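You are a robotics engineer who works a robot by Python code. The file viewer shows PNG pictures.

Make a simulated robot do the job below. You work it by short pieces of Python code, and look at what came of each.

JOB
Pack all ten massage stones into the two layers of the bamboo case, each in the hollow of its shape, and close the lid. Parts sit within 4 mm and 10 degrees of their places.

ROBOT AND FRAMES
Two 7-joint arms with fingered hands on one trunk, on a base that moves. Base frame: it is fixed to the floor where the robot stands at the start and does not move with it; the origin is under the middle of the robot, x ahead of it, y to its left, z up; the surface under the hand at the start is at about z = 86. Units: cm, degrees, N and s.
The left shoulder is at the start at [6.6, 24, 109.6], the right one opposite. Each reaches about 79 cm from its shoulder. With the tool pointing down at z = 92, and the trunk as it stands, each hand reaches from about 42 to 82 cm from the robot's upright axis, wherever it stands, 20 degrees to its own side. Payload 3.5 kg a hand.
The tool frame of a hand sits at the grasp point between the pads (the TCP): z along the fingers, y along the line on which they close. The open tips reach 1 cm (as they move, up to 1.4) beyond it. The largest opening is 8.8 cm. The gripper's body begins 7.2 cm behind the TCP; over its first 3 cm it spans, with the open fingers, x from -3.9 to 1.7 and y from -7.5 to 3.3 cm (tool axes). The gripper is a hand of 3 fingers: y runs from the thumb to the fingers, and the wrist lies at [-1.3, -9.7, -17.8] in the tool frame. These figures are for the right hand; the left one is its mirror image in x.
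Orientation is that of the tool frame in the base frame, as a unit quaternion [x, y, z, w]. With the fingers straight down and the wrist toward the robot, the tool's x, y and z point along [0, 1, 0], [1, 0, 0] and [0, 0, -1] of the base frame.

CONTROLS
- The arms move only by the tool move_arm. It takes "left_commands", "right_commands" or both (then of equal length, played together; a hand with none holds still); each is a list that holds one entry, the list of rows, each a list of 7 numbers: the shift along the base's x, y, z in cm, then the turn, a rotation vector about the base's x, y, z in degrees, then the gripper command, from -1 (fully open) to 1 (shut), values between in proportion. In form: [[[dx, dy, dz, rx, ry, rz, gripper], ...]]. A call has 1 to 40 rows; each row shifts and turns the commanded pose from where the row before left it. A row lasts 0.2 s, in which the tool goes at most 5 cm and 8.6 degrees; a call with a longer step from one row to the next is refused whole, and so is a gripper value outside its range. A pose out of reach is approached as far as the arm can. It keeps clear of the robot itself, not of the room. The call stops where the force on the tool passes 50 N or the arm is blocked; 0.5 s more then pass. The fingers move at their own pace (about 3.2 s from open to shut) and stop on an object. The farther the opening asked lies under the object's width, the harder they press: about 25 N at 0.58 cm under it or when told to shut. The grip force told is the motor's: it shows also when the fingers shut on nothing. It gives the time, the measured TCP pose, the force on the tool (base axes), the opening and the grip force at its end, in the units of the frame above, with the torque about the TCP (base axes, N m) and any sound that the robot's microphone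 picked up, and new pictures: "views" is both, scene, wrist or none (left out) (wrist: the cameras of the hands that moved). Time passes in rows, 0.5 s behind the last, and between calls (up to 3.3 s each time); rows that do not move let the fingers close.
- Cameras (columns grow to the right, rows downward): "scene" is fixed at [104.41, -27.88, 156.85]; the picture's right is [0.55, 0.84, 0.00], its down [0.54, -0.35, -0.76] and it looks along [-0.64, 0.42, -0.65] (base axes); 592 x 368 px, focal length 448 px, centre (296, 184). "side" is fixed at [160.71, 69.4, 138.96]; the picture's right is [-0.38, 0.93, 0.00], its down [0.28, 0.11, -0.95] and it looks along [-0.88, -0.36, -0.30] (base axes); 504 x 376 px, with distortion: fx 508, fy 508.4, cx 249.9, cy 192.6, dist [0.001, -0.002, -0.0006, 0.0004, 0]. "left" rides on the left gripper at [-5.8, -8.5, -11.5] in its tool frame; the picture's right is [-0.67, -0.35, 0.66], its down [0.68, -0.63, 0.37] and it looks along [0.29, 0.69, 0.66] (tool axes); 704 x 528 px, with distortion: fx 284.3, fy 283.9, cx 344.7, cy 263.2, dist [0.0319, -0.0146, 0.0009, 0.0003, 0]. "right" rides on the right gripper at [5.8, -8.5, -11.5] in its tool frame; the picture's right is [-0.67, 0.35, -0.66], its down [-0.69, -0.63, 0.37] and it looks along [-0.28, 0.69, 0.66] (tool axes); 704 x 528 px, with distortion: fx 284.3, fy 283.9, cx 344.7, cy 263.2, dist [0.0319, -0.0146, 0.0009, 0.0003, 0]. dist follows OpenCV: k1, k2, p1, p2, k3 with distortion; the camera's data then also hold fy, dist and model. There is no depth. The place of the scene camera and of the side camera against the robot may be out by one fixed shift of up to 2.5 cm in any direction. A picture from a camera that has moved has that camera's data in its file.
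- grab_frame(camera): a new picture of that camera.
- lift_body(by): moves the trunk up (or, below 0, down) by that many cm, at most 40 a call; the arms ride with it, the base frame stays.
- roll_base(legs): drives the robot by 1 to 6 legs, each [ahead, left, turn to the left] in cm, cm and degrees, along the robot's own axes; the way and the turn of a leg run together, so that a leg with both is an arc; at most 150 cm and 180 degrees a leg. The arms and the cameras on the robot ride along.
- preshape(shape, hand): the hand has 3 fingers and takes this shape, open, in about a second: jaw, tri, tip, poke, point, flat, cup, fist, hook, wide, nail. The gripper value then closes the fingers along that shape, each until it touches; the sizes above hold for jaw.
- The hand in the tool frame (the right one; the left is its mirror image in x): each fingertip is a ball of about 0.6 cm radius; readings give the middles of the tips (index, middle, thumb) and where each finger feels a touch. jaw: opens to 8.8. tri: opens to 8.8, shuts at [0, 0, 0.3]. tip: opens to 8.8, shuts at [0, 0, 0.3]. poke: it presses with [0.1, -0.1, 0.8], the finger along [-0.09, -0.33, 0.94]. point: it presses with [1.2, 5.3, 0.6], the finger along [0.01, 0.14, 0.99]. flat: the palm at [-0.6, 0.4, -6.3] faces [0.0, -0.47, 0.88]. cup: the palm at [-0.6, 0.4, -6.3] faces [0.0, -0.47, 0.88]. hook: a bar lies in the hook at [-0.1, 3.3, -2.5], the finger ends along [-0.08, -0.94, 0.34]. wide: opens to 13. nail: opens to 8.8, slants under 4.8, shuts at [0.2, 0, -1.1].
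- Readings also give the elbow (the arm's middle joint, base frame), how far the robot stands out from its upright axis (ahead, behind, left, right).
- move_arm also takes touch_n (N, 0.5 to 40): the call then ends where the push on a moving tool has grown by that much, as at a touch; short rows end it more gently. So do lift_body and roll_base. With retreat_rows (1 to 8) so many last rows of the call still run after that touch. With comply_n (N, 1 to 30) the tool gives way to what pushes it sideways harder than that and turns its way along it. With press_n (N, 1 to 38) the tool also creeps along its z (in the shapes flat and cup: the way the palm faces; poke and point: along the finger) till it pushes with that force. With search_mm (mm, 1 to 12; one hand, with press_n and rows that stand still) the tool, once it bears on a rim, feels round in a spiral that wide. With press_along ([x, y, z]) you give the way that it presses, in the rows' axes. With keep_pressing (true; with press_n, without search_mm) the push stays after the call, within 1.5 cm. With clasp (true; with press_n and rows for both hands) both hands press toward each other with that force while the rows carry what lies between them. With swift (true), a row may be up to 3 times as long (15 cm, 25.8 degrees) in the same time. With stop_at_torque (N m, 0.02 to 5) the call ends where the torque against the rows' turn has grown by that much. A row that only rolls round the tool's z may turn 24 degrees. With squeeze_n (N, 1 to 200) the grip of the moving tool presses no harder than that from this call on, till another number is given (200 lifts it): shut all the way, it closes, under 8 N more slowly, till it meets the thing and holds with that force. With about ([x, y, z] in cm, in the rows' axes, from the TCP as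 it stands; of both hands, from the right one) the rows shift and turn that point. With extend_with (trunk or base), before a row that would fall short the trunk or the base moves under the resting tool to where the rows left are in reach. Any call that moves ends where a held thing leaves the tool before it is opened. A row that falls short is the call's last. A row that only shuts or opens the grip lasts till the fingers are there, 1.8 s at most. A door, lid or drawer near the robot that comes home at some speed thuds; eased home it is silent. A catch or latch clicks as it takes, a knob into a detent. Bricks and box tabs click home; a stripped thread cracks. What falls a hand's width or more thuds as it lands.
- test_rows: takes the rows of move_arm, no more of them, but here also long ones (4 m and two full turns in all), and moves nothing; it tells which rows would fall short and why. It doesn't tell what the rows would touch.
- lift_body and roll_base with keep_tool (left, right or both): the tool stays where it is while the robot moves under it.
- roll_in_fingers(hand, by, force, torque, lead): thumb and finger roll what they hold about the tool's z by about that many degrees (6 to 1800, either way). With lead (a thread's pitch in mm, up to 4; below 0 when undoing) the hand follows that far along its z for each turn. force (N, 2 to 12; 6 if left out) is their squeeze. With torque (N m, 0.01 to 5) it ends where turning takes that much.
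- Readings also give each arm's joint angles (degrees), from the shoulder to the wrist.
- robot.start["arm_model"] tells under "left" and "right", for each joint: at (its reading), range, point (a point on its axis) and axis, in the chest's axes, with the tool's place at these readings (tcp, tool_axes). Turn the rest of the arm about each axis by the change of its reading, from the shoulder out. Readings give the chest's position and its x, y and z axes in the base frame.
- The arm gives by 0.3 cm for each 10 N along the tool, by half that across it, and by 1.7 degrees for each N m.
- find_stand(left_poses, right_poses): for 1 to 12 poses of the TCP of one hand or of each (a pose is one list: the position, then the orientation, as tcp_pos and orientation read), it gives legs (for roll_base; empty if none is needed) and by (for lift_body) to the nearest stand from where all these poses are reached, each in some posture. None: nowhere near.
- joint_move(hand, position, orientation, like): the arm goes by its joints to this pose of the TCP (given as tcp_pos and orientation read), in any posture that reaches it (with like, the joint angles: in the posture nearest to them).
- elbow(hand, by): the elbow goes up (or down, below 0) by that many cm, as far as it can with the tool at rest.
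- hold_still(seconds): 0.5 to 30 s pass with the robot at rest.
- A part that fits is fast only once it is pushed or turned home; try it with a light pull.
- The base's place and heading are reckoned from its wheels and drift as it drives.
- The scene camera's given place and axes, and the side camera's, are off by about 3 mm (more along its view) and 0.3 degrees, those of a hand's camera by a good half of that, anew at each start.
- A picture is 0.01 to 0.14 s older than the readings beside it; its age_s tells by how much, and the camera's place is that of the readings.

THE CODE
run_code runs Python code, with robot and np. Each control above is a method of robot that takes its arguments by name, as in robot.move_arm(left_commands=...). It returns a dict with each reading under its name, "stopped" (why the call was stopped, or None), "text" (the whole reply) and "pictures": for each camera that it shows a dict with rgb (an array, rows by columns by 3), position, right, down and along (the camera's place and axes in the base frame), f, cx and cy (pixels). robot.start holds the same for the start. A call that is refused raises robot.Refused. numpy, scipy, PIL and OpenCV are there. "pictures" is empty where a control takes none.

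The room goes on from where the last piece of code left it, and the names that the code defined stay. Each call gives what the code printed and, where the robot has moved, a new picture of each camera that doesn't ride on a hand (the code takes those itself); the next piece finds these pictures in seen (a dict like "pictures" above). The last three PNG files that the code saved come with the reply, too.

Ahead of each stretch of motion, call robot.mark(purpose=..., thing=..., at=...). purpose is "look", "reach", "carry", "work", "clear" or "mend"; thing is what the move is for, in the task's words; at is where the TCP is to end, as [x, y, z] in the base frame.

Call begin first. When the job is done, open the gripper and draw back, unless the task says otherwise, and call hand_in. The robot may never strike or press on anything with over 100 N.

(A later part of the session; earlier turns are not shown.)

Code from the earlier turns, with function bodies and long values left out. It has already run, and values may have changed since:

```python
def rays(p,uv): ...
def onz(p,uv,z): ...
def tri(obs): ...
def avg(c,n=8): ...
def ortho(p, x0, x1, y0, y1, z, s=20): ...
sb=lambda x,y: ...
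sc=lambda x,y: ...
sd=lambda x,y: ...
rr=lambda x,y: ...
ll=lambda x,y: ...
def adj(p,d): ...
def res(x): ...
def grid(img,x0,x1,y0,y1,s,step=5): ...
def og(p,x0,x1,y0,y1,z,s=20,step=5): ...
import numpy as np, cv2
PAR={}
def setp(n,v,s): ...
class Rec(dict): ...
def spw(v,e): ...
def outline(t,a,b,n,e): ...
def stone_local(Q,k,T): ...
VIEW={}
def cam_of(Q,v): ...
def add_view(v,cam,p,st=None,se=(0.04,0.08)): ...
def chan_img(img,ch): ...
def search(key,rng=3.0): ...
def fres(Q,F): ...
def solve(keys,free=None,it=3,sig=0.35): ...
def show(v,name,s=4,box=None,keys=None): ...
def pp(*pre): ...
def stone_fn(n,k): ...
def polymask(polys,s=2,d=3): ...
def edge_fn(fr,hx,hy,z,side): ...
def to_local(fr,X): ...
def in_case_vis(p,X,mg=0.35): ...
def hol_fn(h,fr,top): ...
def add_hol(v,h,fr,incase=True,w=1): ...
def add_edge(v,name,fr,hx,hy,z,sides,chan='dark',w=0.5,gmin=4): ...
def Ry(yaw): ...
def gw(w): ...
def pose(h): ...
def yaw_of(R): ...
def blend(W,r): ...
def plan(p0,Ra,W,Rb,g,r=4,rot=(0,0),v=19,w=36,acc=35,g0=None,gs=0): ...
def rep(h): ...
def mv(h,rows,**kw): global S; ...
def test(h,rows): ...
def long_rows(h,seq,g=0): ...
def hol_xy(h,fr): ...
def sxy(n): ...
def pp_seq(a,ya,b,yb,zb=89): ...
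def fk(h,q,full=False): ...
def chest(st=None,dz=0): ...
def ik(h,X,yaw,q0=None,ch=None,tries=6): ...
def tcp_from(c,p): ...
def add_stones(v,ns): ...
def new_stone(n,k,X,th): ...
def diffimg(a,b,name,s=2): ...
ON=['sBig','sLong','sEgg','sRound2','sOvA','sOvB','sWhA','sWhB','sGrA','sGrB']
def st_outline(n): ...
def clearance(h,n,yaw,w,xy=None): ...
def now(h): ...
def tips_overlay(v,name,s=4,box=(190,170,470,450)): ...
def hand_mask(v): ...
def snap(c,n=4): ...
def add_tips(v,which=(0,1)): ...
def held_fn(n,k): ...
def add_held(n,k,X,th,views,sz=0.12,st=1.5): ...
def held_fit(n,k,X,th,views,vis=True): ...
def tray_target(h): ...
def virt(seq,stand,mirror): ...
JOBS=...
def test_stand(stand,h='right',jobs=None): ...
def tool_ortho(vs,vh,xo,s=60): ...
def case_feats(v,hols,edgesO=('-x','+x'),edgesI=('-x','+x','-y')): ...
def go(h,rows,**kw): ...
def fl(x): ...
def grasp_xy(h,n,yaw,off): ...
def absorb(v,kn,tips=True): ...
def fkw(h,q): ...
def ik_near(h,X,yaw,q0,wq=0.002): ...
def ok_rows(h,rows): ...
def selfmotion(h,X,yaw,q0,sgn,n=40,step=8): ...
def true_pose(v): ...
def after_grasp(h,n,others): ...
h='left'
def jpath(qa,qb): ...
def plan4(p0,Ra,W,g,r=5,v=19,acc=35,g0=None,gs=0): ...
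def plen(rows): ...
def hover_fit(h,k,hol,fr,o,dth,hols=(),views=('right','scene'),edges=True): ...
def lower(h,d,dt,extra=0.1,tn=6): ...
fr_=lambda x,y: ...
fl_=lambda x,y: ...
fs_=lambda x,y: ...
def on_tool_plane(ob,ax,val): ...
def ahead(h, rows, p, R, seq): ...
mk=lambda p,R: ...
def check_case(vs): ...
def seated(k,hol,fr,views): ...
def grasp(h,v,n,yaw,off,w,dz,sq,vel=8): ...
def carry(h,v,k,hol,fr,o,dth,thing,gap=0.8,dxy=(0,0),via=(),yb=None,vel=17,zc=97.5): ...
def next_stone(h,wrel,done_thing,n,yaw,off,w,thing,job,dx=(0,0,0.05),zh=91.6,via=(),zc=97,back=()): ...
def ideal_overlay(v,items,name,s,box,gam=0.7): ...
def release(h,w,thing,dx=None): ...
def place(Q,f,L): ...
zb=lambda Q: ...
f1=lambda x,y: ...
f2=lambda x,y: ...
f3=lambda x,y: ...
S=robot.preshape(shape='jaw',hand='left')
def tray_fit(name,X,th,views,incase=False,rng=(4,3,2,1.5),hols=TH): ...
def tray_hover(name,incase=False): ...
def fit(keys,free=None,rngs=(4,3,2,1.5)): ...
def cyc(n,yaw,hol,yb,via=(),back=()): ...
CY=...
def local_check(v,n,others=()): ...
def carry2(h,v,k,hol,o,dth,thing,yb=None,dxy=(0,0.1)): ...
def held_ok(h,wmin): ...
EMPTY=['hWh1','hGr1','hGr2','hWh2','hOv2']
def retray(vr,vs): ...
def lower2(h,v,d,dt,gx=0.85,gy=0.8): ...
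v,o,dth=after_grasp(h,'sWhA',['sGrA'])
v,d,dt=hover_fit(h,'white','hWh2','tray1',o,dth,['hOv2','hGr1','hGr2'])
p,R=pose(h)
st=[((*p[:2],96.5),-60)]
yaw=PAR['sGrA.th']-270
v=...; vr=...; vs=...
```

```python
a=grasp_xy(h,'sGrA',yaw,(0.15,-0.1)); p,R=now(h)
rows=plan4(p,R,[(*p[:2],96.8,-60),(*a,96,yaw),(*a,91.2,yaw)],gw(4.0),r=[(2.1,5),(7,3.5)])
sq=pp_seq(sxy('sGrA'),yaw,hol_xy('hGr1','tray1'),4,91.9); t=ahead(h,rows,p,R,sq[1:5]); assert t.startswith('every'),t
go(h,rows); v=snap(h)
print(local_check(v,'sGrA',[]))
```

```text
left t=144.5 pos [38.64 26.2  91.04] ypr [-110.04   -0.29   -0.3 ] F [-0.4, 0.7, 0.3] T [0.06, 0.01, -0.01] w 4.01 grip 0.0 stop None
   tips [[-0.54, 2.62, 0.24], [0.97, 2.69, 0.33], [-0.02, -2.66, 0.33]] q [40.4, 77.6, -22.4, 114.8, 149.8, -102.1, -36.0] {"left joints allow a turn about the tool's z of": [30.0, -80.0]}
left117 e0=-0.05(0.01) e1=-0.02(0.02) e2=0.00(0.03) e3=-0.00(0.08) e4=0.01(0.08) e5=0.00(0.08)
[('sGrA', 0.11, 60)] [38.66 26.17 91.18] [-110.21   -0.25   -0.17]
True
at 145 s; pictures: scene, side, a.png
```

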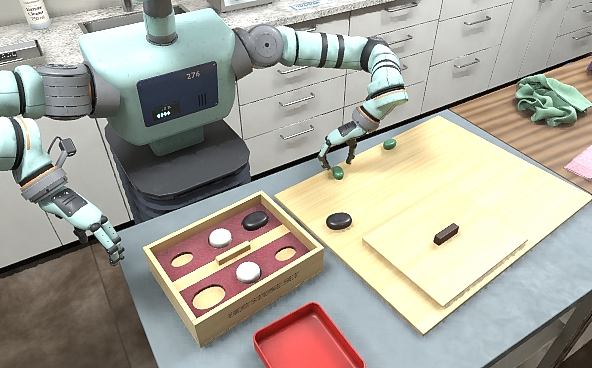

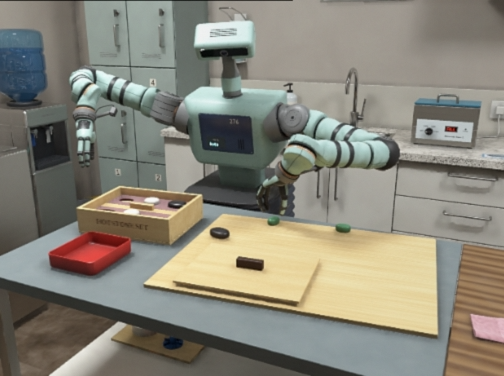

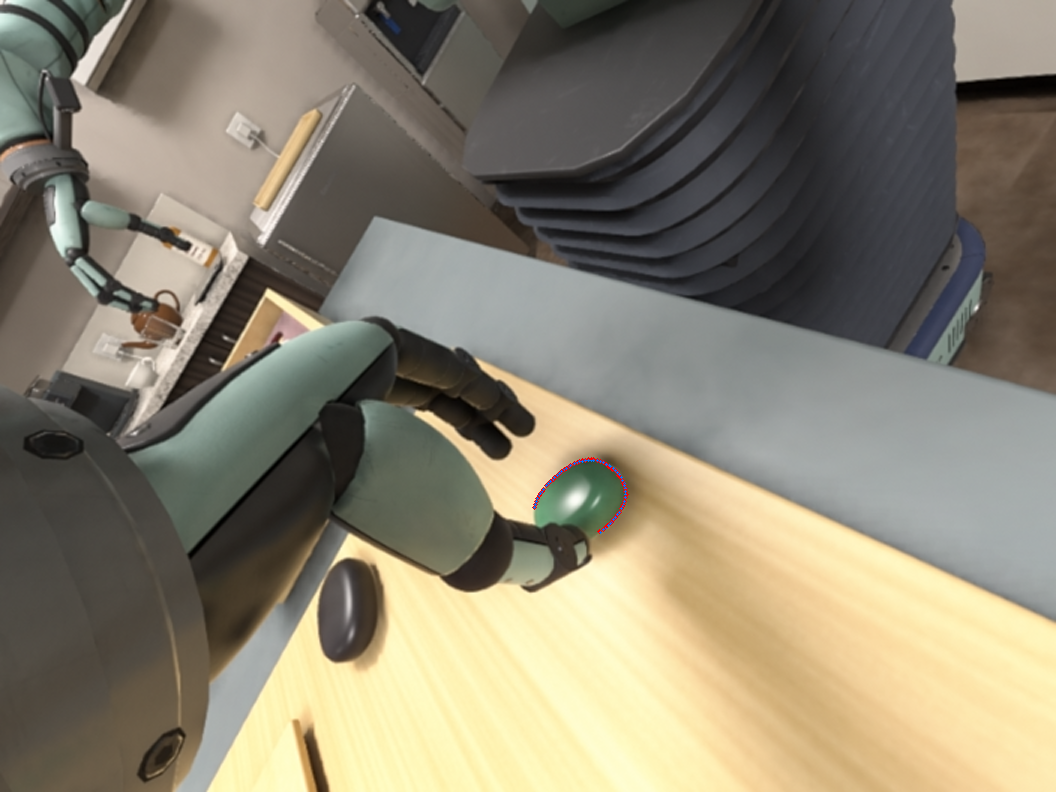

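```python
grasp(h,v,'sGrA',yaw,(0.15,-0.1),3.8,1.63,9); held_ok(h,1.5)
v,o,dth=after_grasp(h,'sGrA',[]); dth-=180; assert np.linalg.norm(o[:2])<0.5 and abs(dth-90)<12
carry(h,v,'green','hGr1','tray1',o,dth,'green massage stone',gap=0.7,dxy=(0.1,0.1),vel=19,zc=96.6)
v,d,dt=hover_fit(h,'green','hGr1','tray1',o,dth,['hOv2','hGr2'])
```

```text
target [38.7  26.27] 88.7279474271011 -110.49479535426215 5
left t=147.0 pos [38.64 26.43 88.73] ypr [-110.62    0.32   -0.17] F [0.1, 0.1, -0.7] T [-0.05, 0.02, -0.03] w 2.18 grip 9.0 stop None
   tips [[-0.54, 1.61, 0.23], [0.91, 1.72, 0.33], [0.0, -1.71, 0.13]] q [37.6, 74.7, -22.1, 114.2, 145.9, -102.4, -37.4] {'left_touch': [[-0.54, 1.2, 0.33], [0.88, 1.3, 0.29], [0.04, -1.24, 0.25]], "left joints allow a turn about the tool's z of": [190.0, -90.0]}
held med 0.1882987485781732 [('left118', 30), ('scene119', 19)]
Gleft118 x=38.93(0.01) y=26.21(0.02) z=88.20(0.03) th=156.97(1.78) p=1.63(1.15) r=-1.40(1.43)
tcp [38.76 26.32 88.93] [-110.79    0.2    -0.08] in hand [0.19 0.04 0.73] 267.76241720282087
left t=152.2 pos [ 46.   -16.16  93.02] ypr [5.59 0.07 0.25] F [-0.4, -0.6, -1.0] T [0.0, 0.02, 0.0] w 2.25 grip 8.6 stop None
   tips [[-0.55, 1.51, 0.27], [0.96, 1.61, 0.15], [0.0, -1.76, 0.22]] q [108.9, 7.7, -77.8, 84.9, 97.4, -116.4, 143.8] {'left_touch': [[-0.47, 1.2, 0.23], [0.77, 1.24, 0.24], [-0.04, -1.32, 0.23]], "left joints allow a turn about the tool's z of": [160.0, -20.0]}
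med 0.10 left120 e0=-0.01(0.01) e1=-0.09(0.01) e2=0.02(0.02) e3=-0.03(0.06) e4=0.00(0.06) e5=-0.01(0.03)
med 0.10 right121 e0=-0.03(0.01) e1=-0.05(0.01) e2=0.03(0.03) e3=-0.00(0.05) e4=-0.01(0.06) e5=0.07(0.04)
held med 0.3639475509544029 [('left120', 30), ('right121', 35), ('scene122', 15)]
Hleft120 x=45.91(0.02) y=-16.01(0.01) z=92.42(0.02) th=97.12(1.03) p=-0.55(1.07) r=-0.78(1.40)
tcp [ 45.99 -16.22  93.13] [ 5.53 -0.13  0.24] pred [ 46.02 -16.02  92.39] seen [ 45.91 -16.01  92.42] target [ 46.   -16.07  91.22] delta [ 0.09 -0.06 -1.2 ] dth -3.57 (pred 0.26)
at 152 s; pictures: scene, side, a.png, b.png, c.png
```

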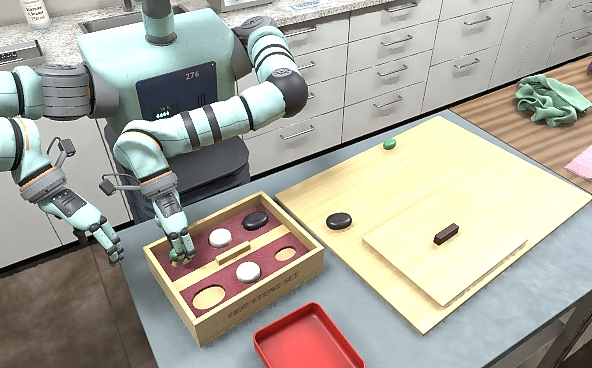

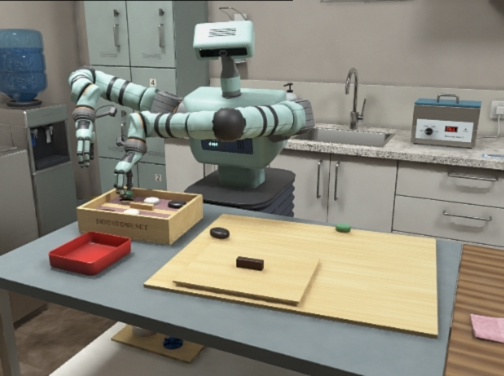

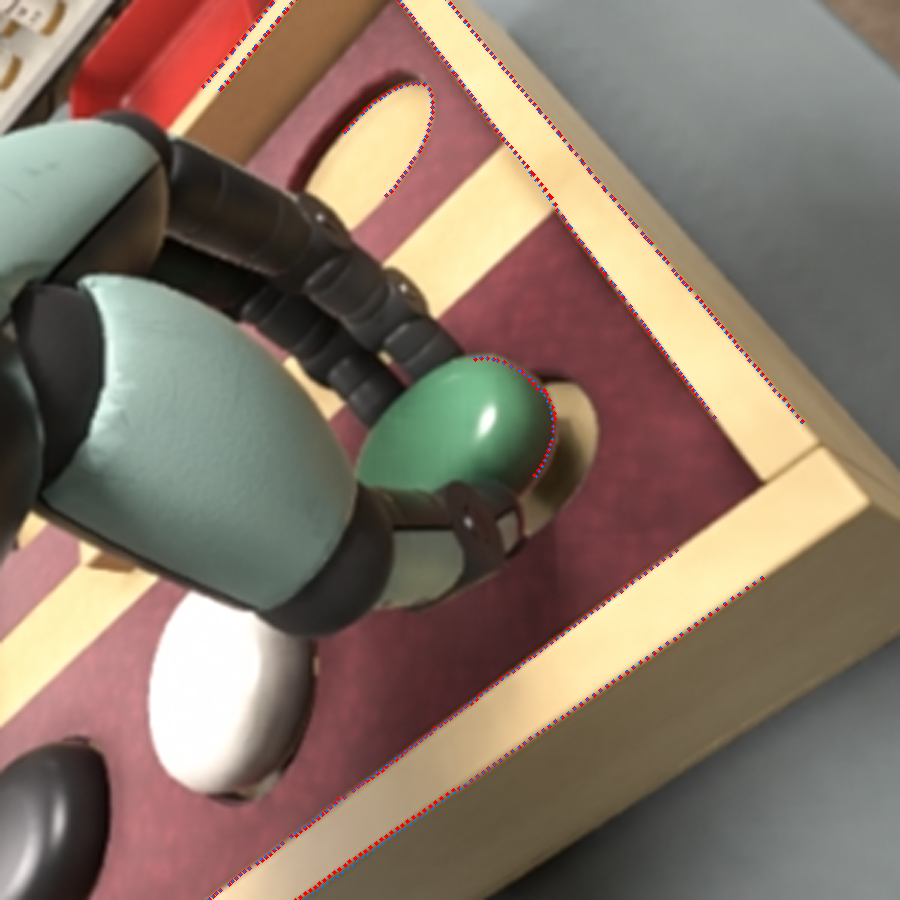

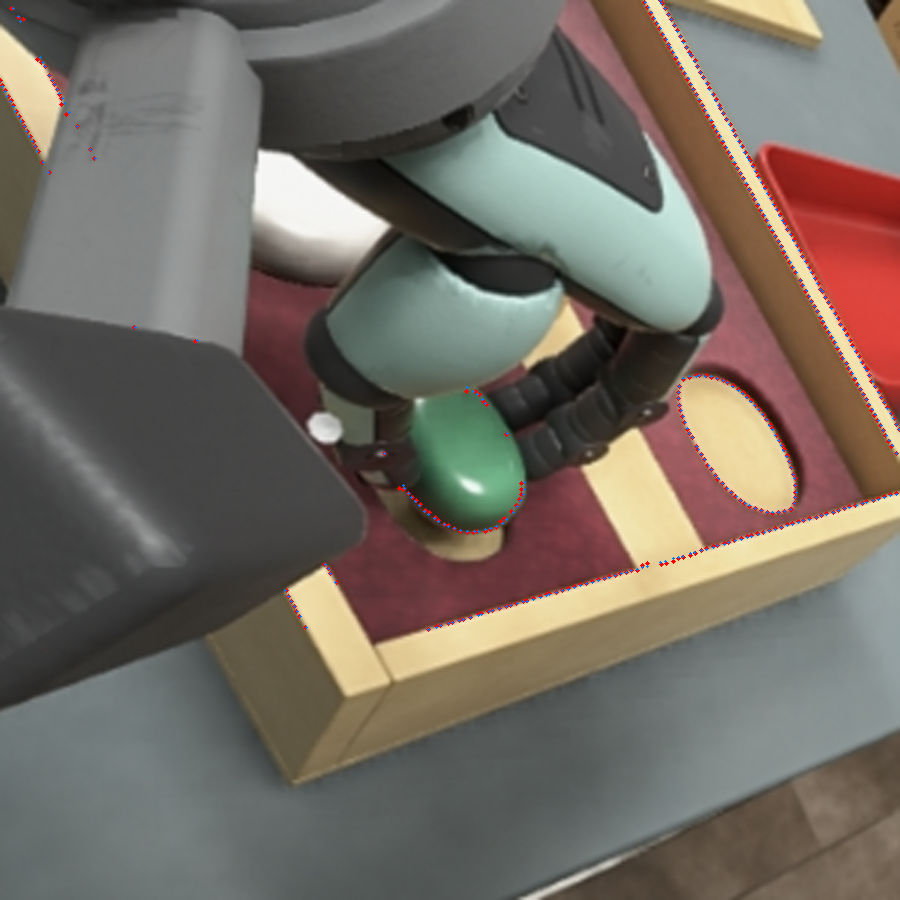

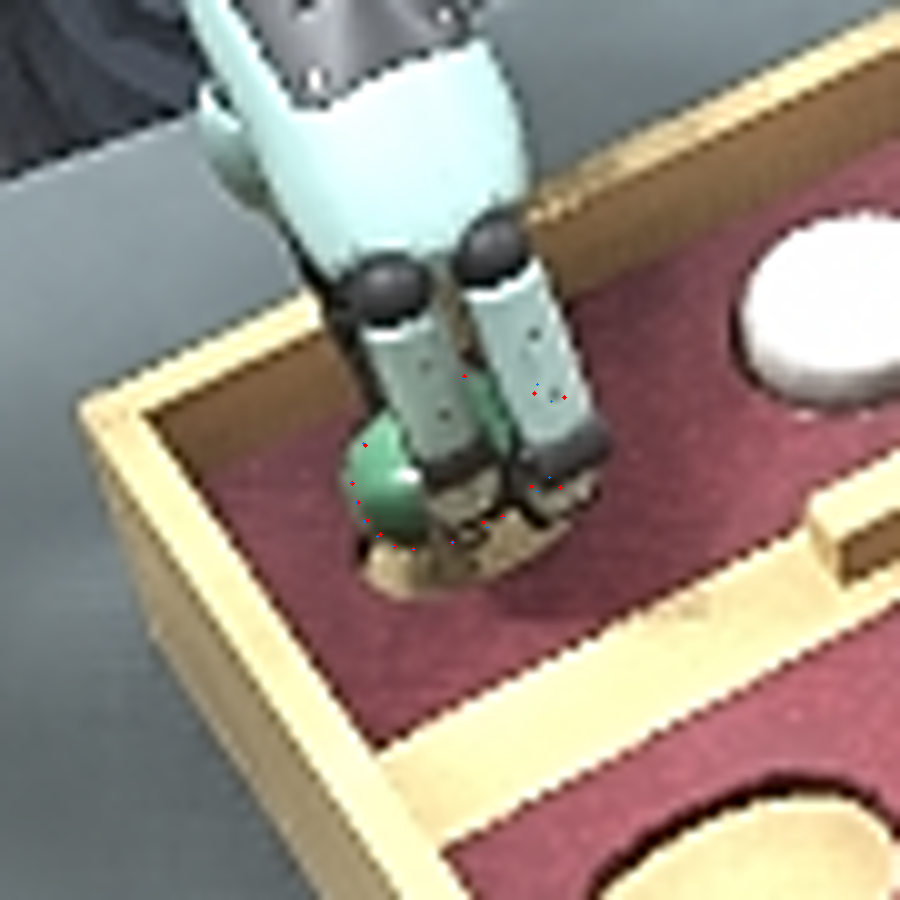

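```python
lower2(h,v,d*[1,1,0.95],-2.8,0.7,1)
v,d,dt=hover_fit(h,'green','hGr1','tray1',o,dth+3,['hOv2','hGr2'])
p,R=pose(h); st=[((*p[:2],96),3)]
lidc=pp_seq(*JOBS['lid'])[:5]
for nm,sq in [('grB,ovA',CY['grB2']+CY['ovA']+lidc),('via grB,ovA',[((47,25,96),4)]+CY['grB2']+CY['ovA']+lidc),('ovA,grB',CY['ovA']+CY['grB2']+lidc)]: print(nm,ok_rows(h,long_rows(h,st+sq))[:140])
```

```text
left t=153.6 pos [ 46.14 -16.1   91.9 ] ypr [ 3.08 -0.01  0.32] F [0.7, 0.1, 2.1] T [-0.05, -0.01, 0.02] w 2.28 grip 9.3 stop None
   tips [[-0.55, 1.51, 0.27], [0.96, 1.61, 0.15], [0.0, -1.76, 0.22]] q [106.7, 7.9, -78.0, 85.6, 93.8, -114.1, 140.5] {'left_touch': [[-0.57, 1.15, 0.41], [0.82, 1.19, 0.21], [0.01, -1.26, 0.22]], "left joints allow a turn about the tool's z of": [150.0, -20.0]}
med 0.10 left123 e0=0.03(0.01) e1=-0.03(0.01) e2=-0.01(0.02) e3=-0.01(0.06) e4=0.06(0.06) e5=-0.04(0.03)
med 0.10 right124 e0=-0.03(0.01) e1=-0.05(0.01) e2=0.03(0.03) e3=-0.01(0.04) e4=-0.03(0.06) e5=0.04(0.03)
held med 0.29058278504950036 [('left123', 30), ('right124', 33), ('scene125', 16)]
Hleft123 x=46.13(0.02) y=-16.07(0.01) z=91.19(0.02) th=77.89(1.00) p=-0.30(1.07) r=0.20(1.26)
tcp [ 46.08 -16.2   91.92] [2.85 0.07 0.39] pred [ 46.11 -16.    91.19] seen [ 46.13 -16.07  91.19] target [ 46.   -16.07  91.22] delta [-0.14 -0.01  0.02] dth 15.66 (pred -0.06)
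grB,ovA left hand would fall short: row 2, 3, 4, 5 (row 2: joint 4 at its end (1 is at the shoulder); short by 29.2 cm and 1.0 degrees; another post
via grB,ovA every row is in reach
ovA,grB every row is in reach
at 154 s; pictures: scene, side, a.png, b.png, c.png
```

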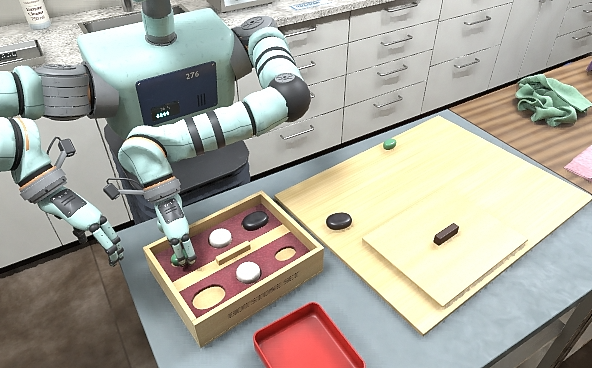

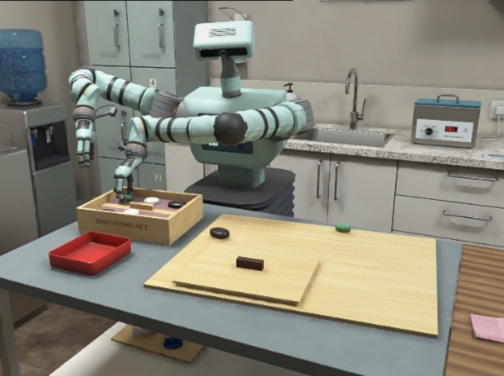

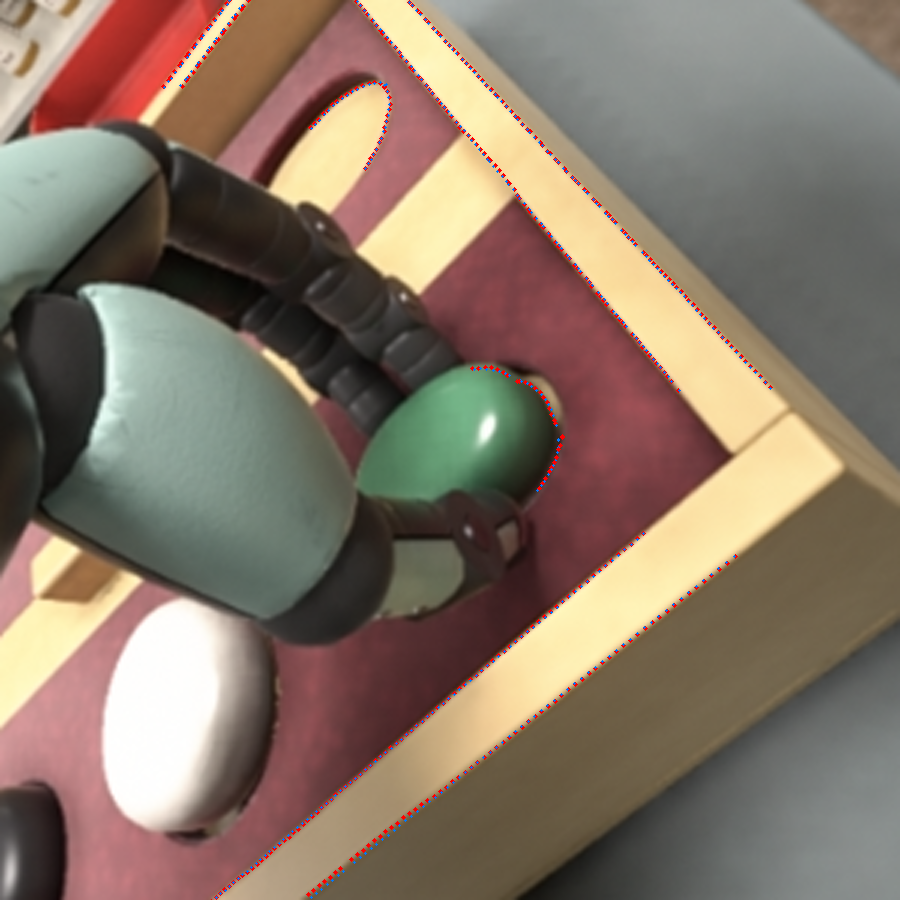

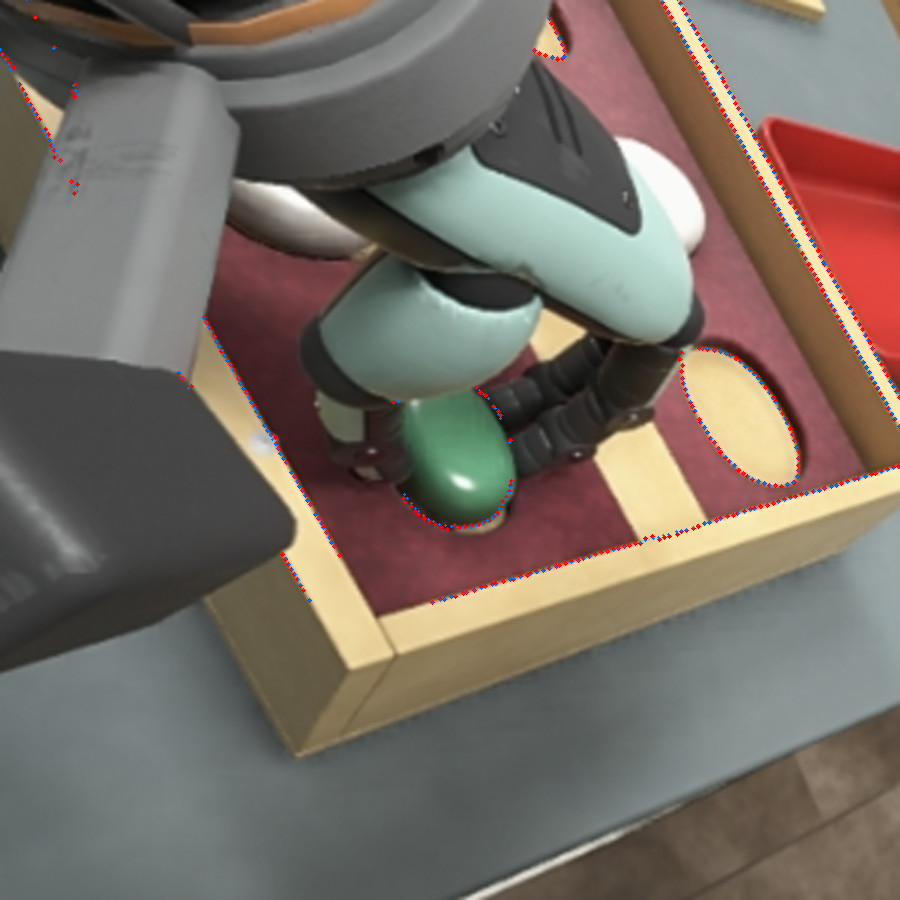

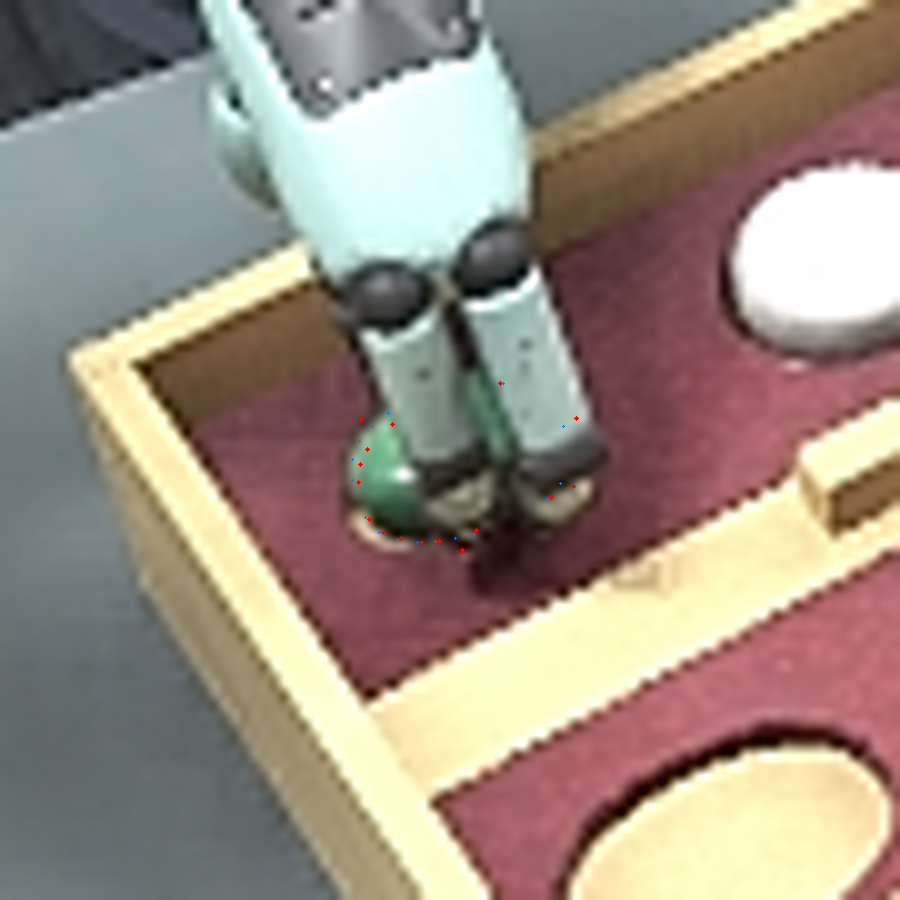

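```python
gm=lambda q:(lambda I:(I[...,1]-I[...,0]>15)&(I[...,1]-I[...,2]>12))(VIEW[q]['p']['rgb'][285:345,325:400])
A_,B_=gm('left120'),gm('left123'); print('overlap',(A_&B_).sum()/(A_|B_).sum()); assert (A_&B_).sum()/(A_|B_).sum()>0.85
yaw=PAR['sOvA.th']-90
v,vr,vs=next_stone(h,3.4,'green massage stone','sOvA',yaw,(0,-0.12),3.4,'second small black oval massage stone',(sxy('sOvA'),yaw,hol_xy('hOv2','tray1'),4,91.9),zh=92.8,zc=96.6); ON.remove('sGrA'); EMPTY.remove('hGr1')
assert S['stopped'] is None
S=robot.preshape(shape='tip',hand='left'); rep(h); v=snap(h)
_ci=chan_img
def chan_img(img,ch):
    if ch=='green':
        img=np.asarray(img,float); return 150*(img[...,0]-img[...,1])/(img[...,0]+img[...,1]+30)
    return _ci(img,ch)
seated('green','hGr1','tray1',[vr,vs])
ideal_overlay(vr,[('hGr1','tray1'),('hWh1','tray1'),('hWh2','tray1'),('hOv1','tray1')],'b.png',4,(20,0,320,260))
print(local_check(v,'sOvA',[]))
```

```text
overlap 0.9631742738589212
left t=154.9 pos [ 46.13 -16.09  91.89] ypr [3.08 0.15 0.33] F [-1.1, -0.3, 1.4] T [0.01, 0.0, -0.02] w 3.36 grip 0.0 stop None
   tips [[-0.54, 2.17, 0.3], [0.86, 2.15, 0.39], [0.01, -2.32, 0.2]] q [106.6, 7.9, -78.0, 85.6, 93.9, -114.1, 140.5] {'left_mean force': [-0.08, -0.1, 1.66], 'left_touch': [[-0.86, 2.29, 1.01], None, None], 'right_mean force': [-0.03, -0.02, 0.17], "left joints allow a turn about the tool's z of": [150.0, -20.0]}
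left t=158.6 pos [52.39 16.5  92.77] ypr [-16.51  -0.12  -0.23] F [-0.3, -0.1, 0.0] T [-0.05, 0.01, 0.01] w 3.41 grip 0.1 stop None
   tips [[-0.49, 2.26, 0.34], [0.87, 2.25, 0.42], [0.01, -2.32, 0.2]] q [73.4, 68.1, -54.6, 120.6, 83.1, -84.5, 79.6] {"left joints allow a turn about the tool's z of": [120.0, -110.0]}
case shift {'case.x': np.float64(0.01), 'case.y': np.float64(-0.01), 'case.th': np.float64(-0.04)}
left t=159.5 pos [52.38 16.49 92.78] ypr [-16.51  -0.12  -0.23] F [0.6, 0.4, 0.3] T [-0.01, 0.01, -0.01] w 7.96 grip 0.2 stop None
   tips [[-0.07, 4.53, 0.33], [0.75, -0.19, -3.57], [0.08, -4.97, 0.07]] q [73.4, 68.1, -54.6, 120.6, 83.1, -84.5, 79.6] {}
hGr1 off [-0.01  0.05  0.11] yaw -1.7 p -1.7 r -2.6 sd [0.01 0.02 0.02 1.66 3.43]
left129 e0=-0.02(0.02) e1=-0.07(0.01) e2=0.03(0.03) e3=-0.03(0.08) e4=-0.00(0.08) e5=-0.00(0.08)
[('sOvA', 0.23, 96)] [52.25 16.35 92.9 ] [-16.67  -0.03  -0.25]
True
at 160 s; pictures: scene, side, b.png, a.png
```

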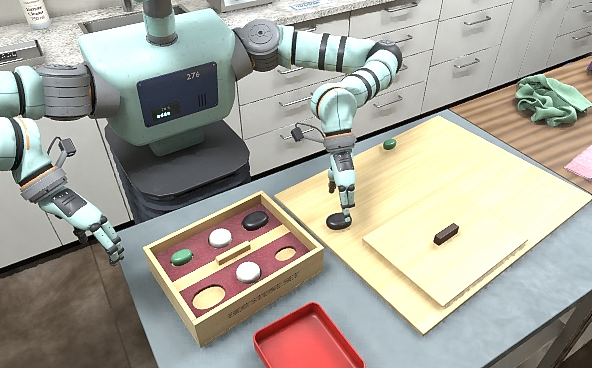

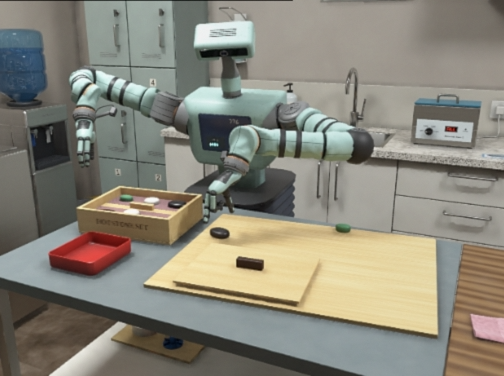

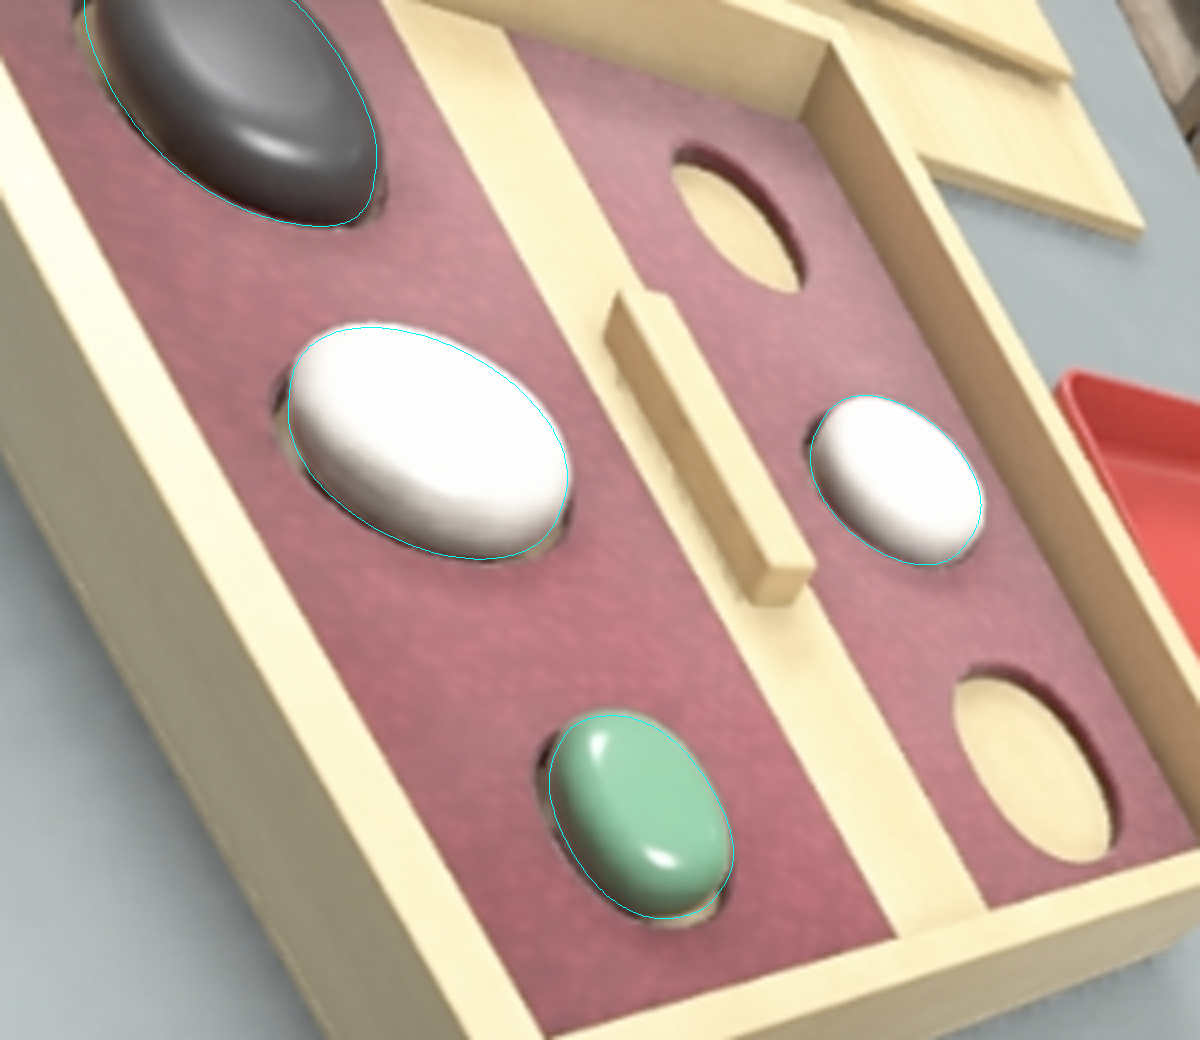

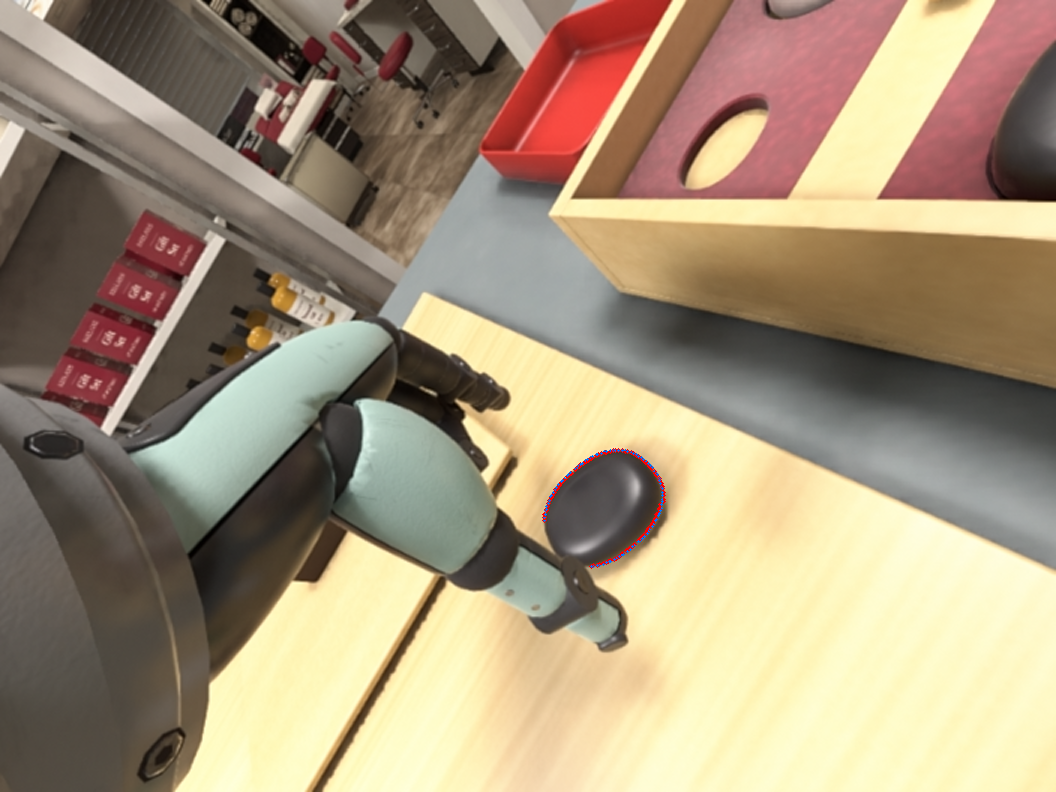

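```python
import inspect
print(h,v,yaw,pose(h))
```

```text
left left129 -17.057461222875432 (array([52.38, 16.49, 92.78]), Rotation.from_matrix(array([[ 0.28,  0.96,  0.  ],
                            [ 0.96, -0.28, -0.  ],
                            [-0.  ,  0.  , -1.  ]])))
at 160 s; pictures: none, as the robot has not moved
```

```python
grasp(h,v,'sOvA',yaw,(0,-0.12),5.2,1.63,10,vel=3.2)
held_ok(h,3.0)
v,o,dth=after_grasp(h,'sOvA',[])
```

```text
target [52.33 16.43] 88.7279474271011 -17.057461222875432 9
left t=162.8 pos [52.49 16.42 88.48] ypr [-16.99   0.11  -0.34] F [-0.7, -0.5, -0.4] T [-0.01, 0.03, -0.02] w 3.44 grip 9.4 stop None
   tips [[-0.09, 2.15, 0.3], [0.87, -0.31, -4.4], [-0.03, -2.54, 0.33]] q [68.2, 66.0, -56.0, 119.5, 75.6, -80.5, 78.0] {'left_touch': [[-0.15, 1.81, 0.3], None, [0.0, -2.22, 0.33]], "left joints allow a turn about the tool's z of": [130.0, -60.0]}
held med 0.1545549070886299 [('left130', 58), ('scene131', 29)]
Gleft130 x=52.27(0.01) y=16.39(0.01) z=88.19(0.02) th=72.23(1.07) p=-0.65(0.79) r=0.90(0.77)
tcp [52.48 16.34 88.7 ] [-17.15  -0.05  -0.23] in hand [-0.01 -0.21  0.51] 89.3841664284366
at 163 s; pictures: scene, side, a.png
```

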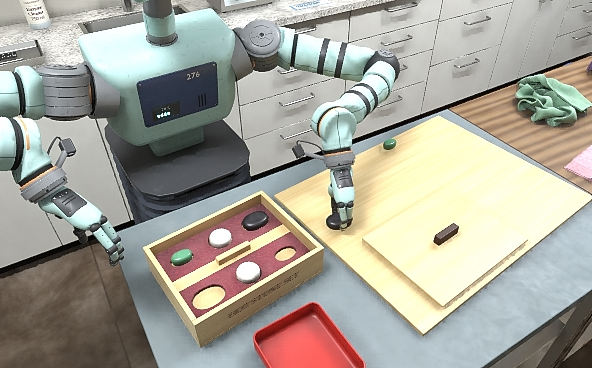

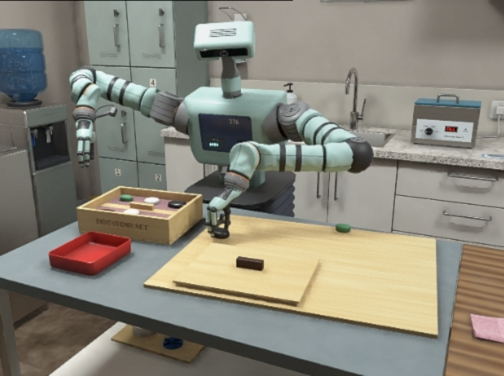

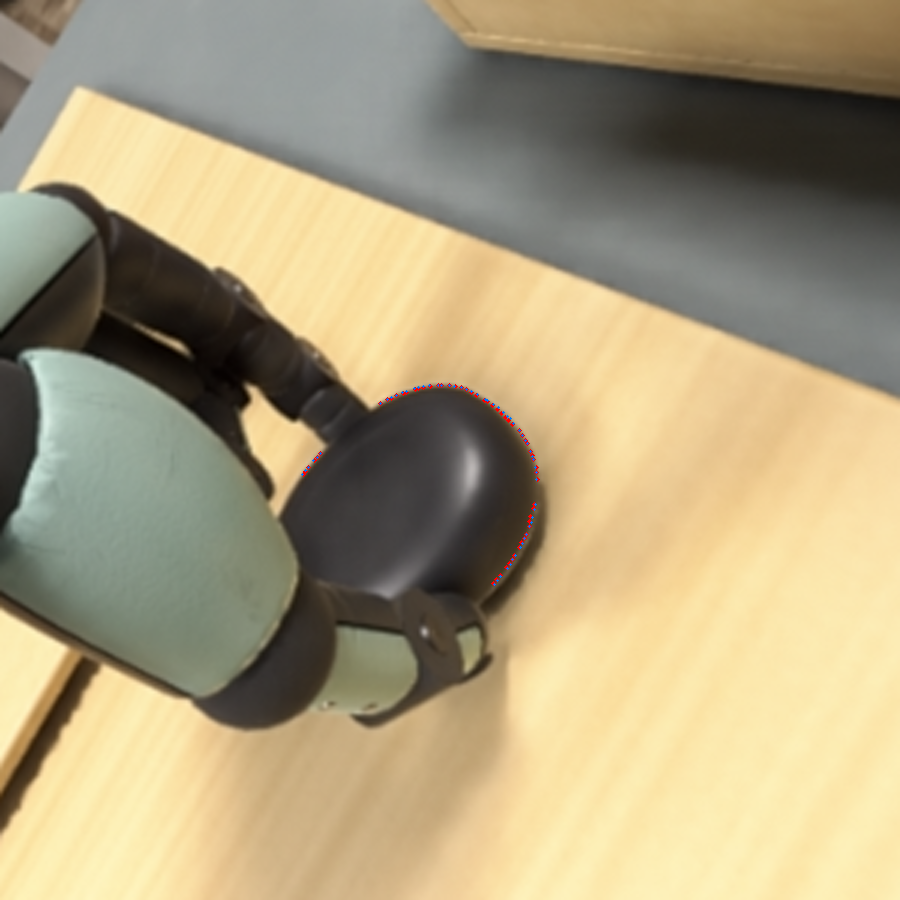

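```python
thing='second small black oval massage stone'
carry2(h,v,'oval','hOv2',o,dth,thing,dxy=(-0.2,0.1))
held_ok(h,3.0)
v,d,dt=hover_fit(h,'oval','hOv2','tray1',o,dth,['hGr2'])
```

```text
left t=166.6 pos [ 56.44 -15.13  92.79] ypr [3.97 0.16 0.01] F [0.5, 0.2, -0.6] T [0.03, 0.02, 0.0] w 3.35 grip 10.5 stop None
   tips [[-0.05, 2.07, 0.3], [0.84, -0.22, -4.92], [-0.01, -2.63, 0.2]] q [103.8, 6.4, -72.0, 63.8, 83.9, -103.4, 115.9] {'left_touch': [[0.02, 1.82, 0.31], None, [0.03, -2.24, 0.12]], "left joints allow a turn about the tool's z of": [110.0, -20.0]}
via []
med 0.11 left132 e0=-0.01(0.01) e1=-0.06(0.00) e2=-0.03(0.01) e3=0.07(0.03) e4=0.02(0.07) e5=0.05(0.03)
med 0.10 right133 e0=0.02(0.01) e1=0.10(0.01) e2=0.04(0.03) e3=0.05(0.04) e4=0.02(0.06) e5=0.05(0.03)
held med 0.18788773060678787 [('left132', 54), ('right133', 54), ('scene134', 39)]
Hleft132 x=56.31(0.01) y=-15.19(0.01) z=92.43(0.02) th=92.79(0.72) p=-0.13(0.61) r=3.05(0.57)
tcp [ 56.5  -15.18  92.94] [3.94 0.07 0.19] pred [ 56.28 -15.2   92.43] seen [ 56.31 -15.19  92.43] target [ 56.58 -15.41  91.21] delta [ 0.28 -0.22 -1.23] dth 0.76 (pred 0.23)
at 167 s; pictures: scene, side, a.png, b.png, c.png
```

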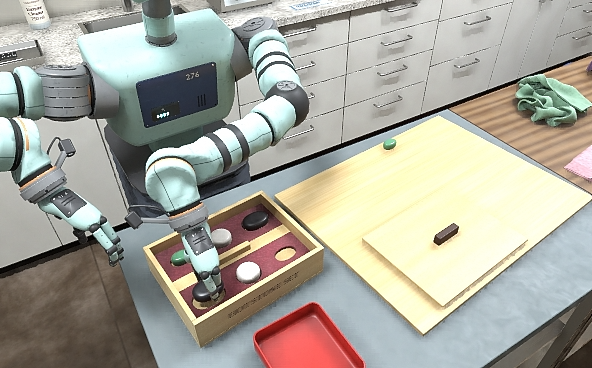

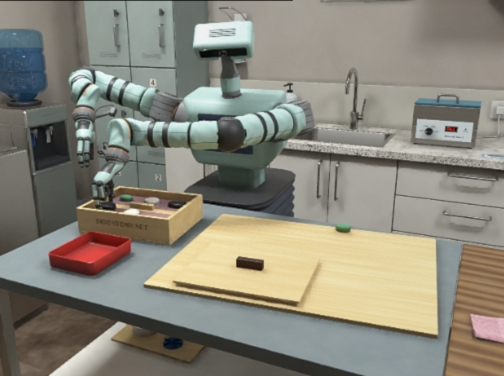

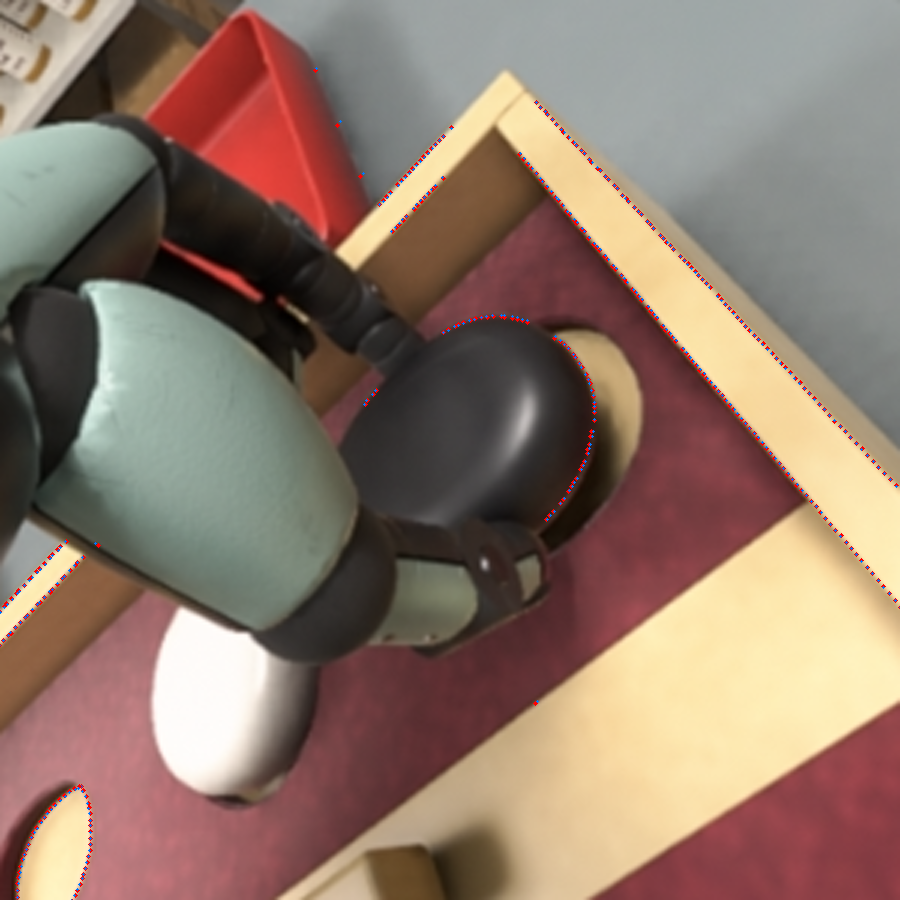

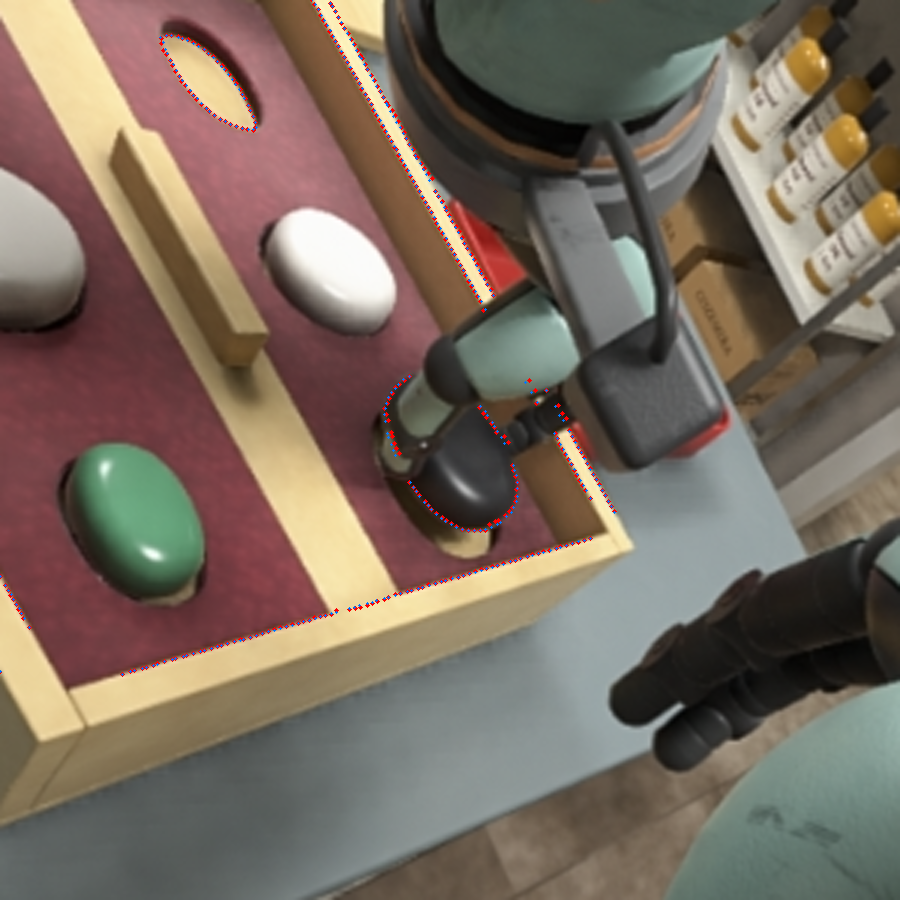

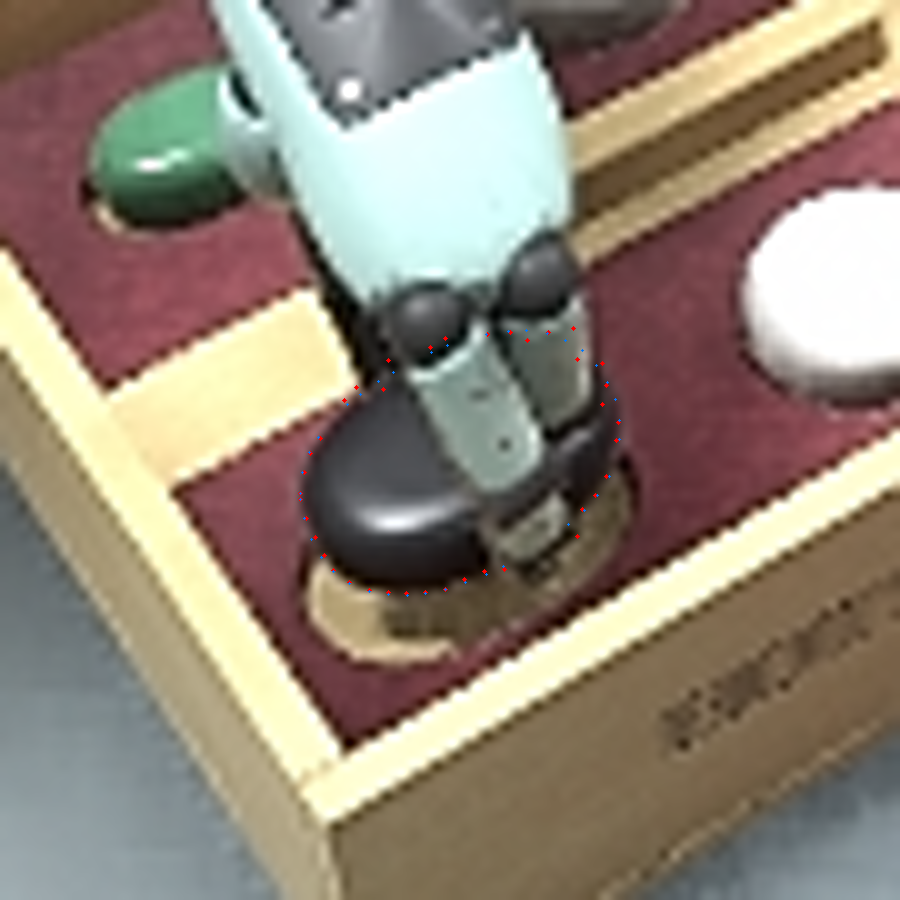

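```python
lower2(h,v,d,dt)
v,d,dt=hover_fit(h,'oval','hOv2','tray1',o,dth,['hGr2'])
```

```text
left t=167.9 pos [ 56.68 -15.34  91.82] ypr [4.62 0.08 0.08] F [1.0, 0.0, 2.1] T [0.01, -0.02, -0.01] w 3.35 grip 9.9 stop None
   tips [[0.03, 2.24, 0.28], [0.84, -0.22, -4.92], [-0.01, -2.63, 0.2]] q [103.1, 5.2, -72.5, 61.9, 82.6, -102.2, 115.5] {'left_touch': [[-0.1, 1.87, 0.57], None, [-0.03, -2.23, 0.1]], "left joints allow a turn about the tool's z of": [100.0, -20.0]}
med 0.10 left135 e0=-0.03(0.01) e1=-0.01(0.00) e2=-0.05(0.01) e3=0.02(0.02) e4=0.06(0.07) e5=-0.02(0.03)
med 0.11 right136 e0=0.02(0.01) e1=0.10(0.01) e2=0.05(0.03) e3=0.02(0.04) e4=-0.01(0.06) e5=0.06(0.03)
held med 0.2814169048881517 [('left135', 55), ('right136', 50), ('scene137', 40)]
Hleft135 x=56.59(0.01) y=-15.39(0.01) z=91.39(0.02) th=91.94(0.77) p=-1.02(0.65) r=1.43(0.63)
tcp [ 56.7  -15.41  91.97] [4.39 0.11 0.18] pred [ 56.48 -15.43  91.46] seen [ 56.59 -15.39  91.39] target [ 56.58 -15.41  91.21] delta [-0.01 -0.02 -0.18] dth 1.61 (pred -0.22)
at 168 s; pictures: scene, side, a.png, b.png, c.png
```

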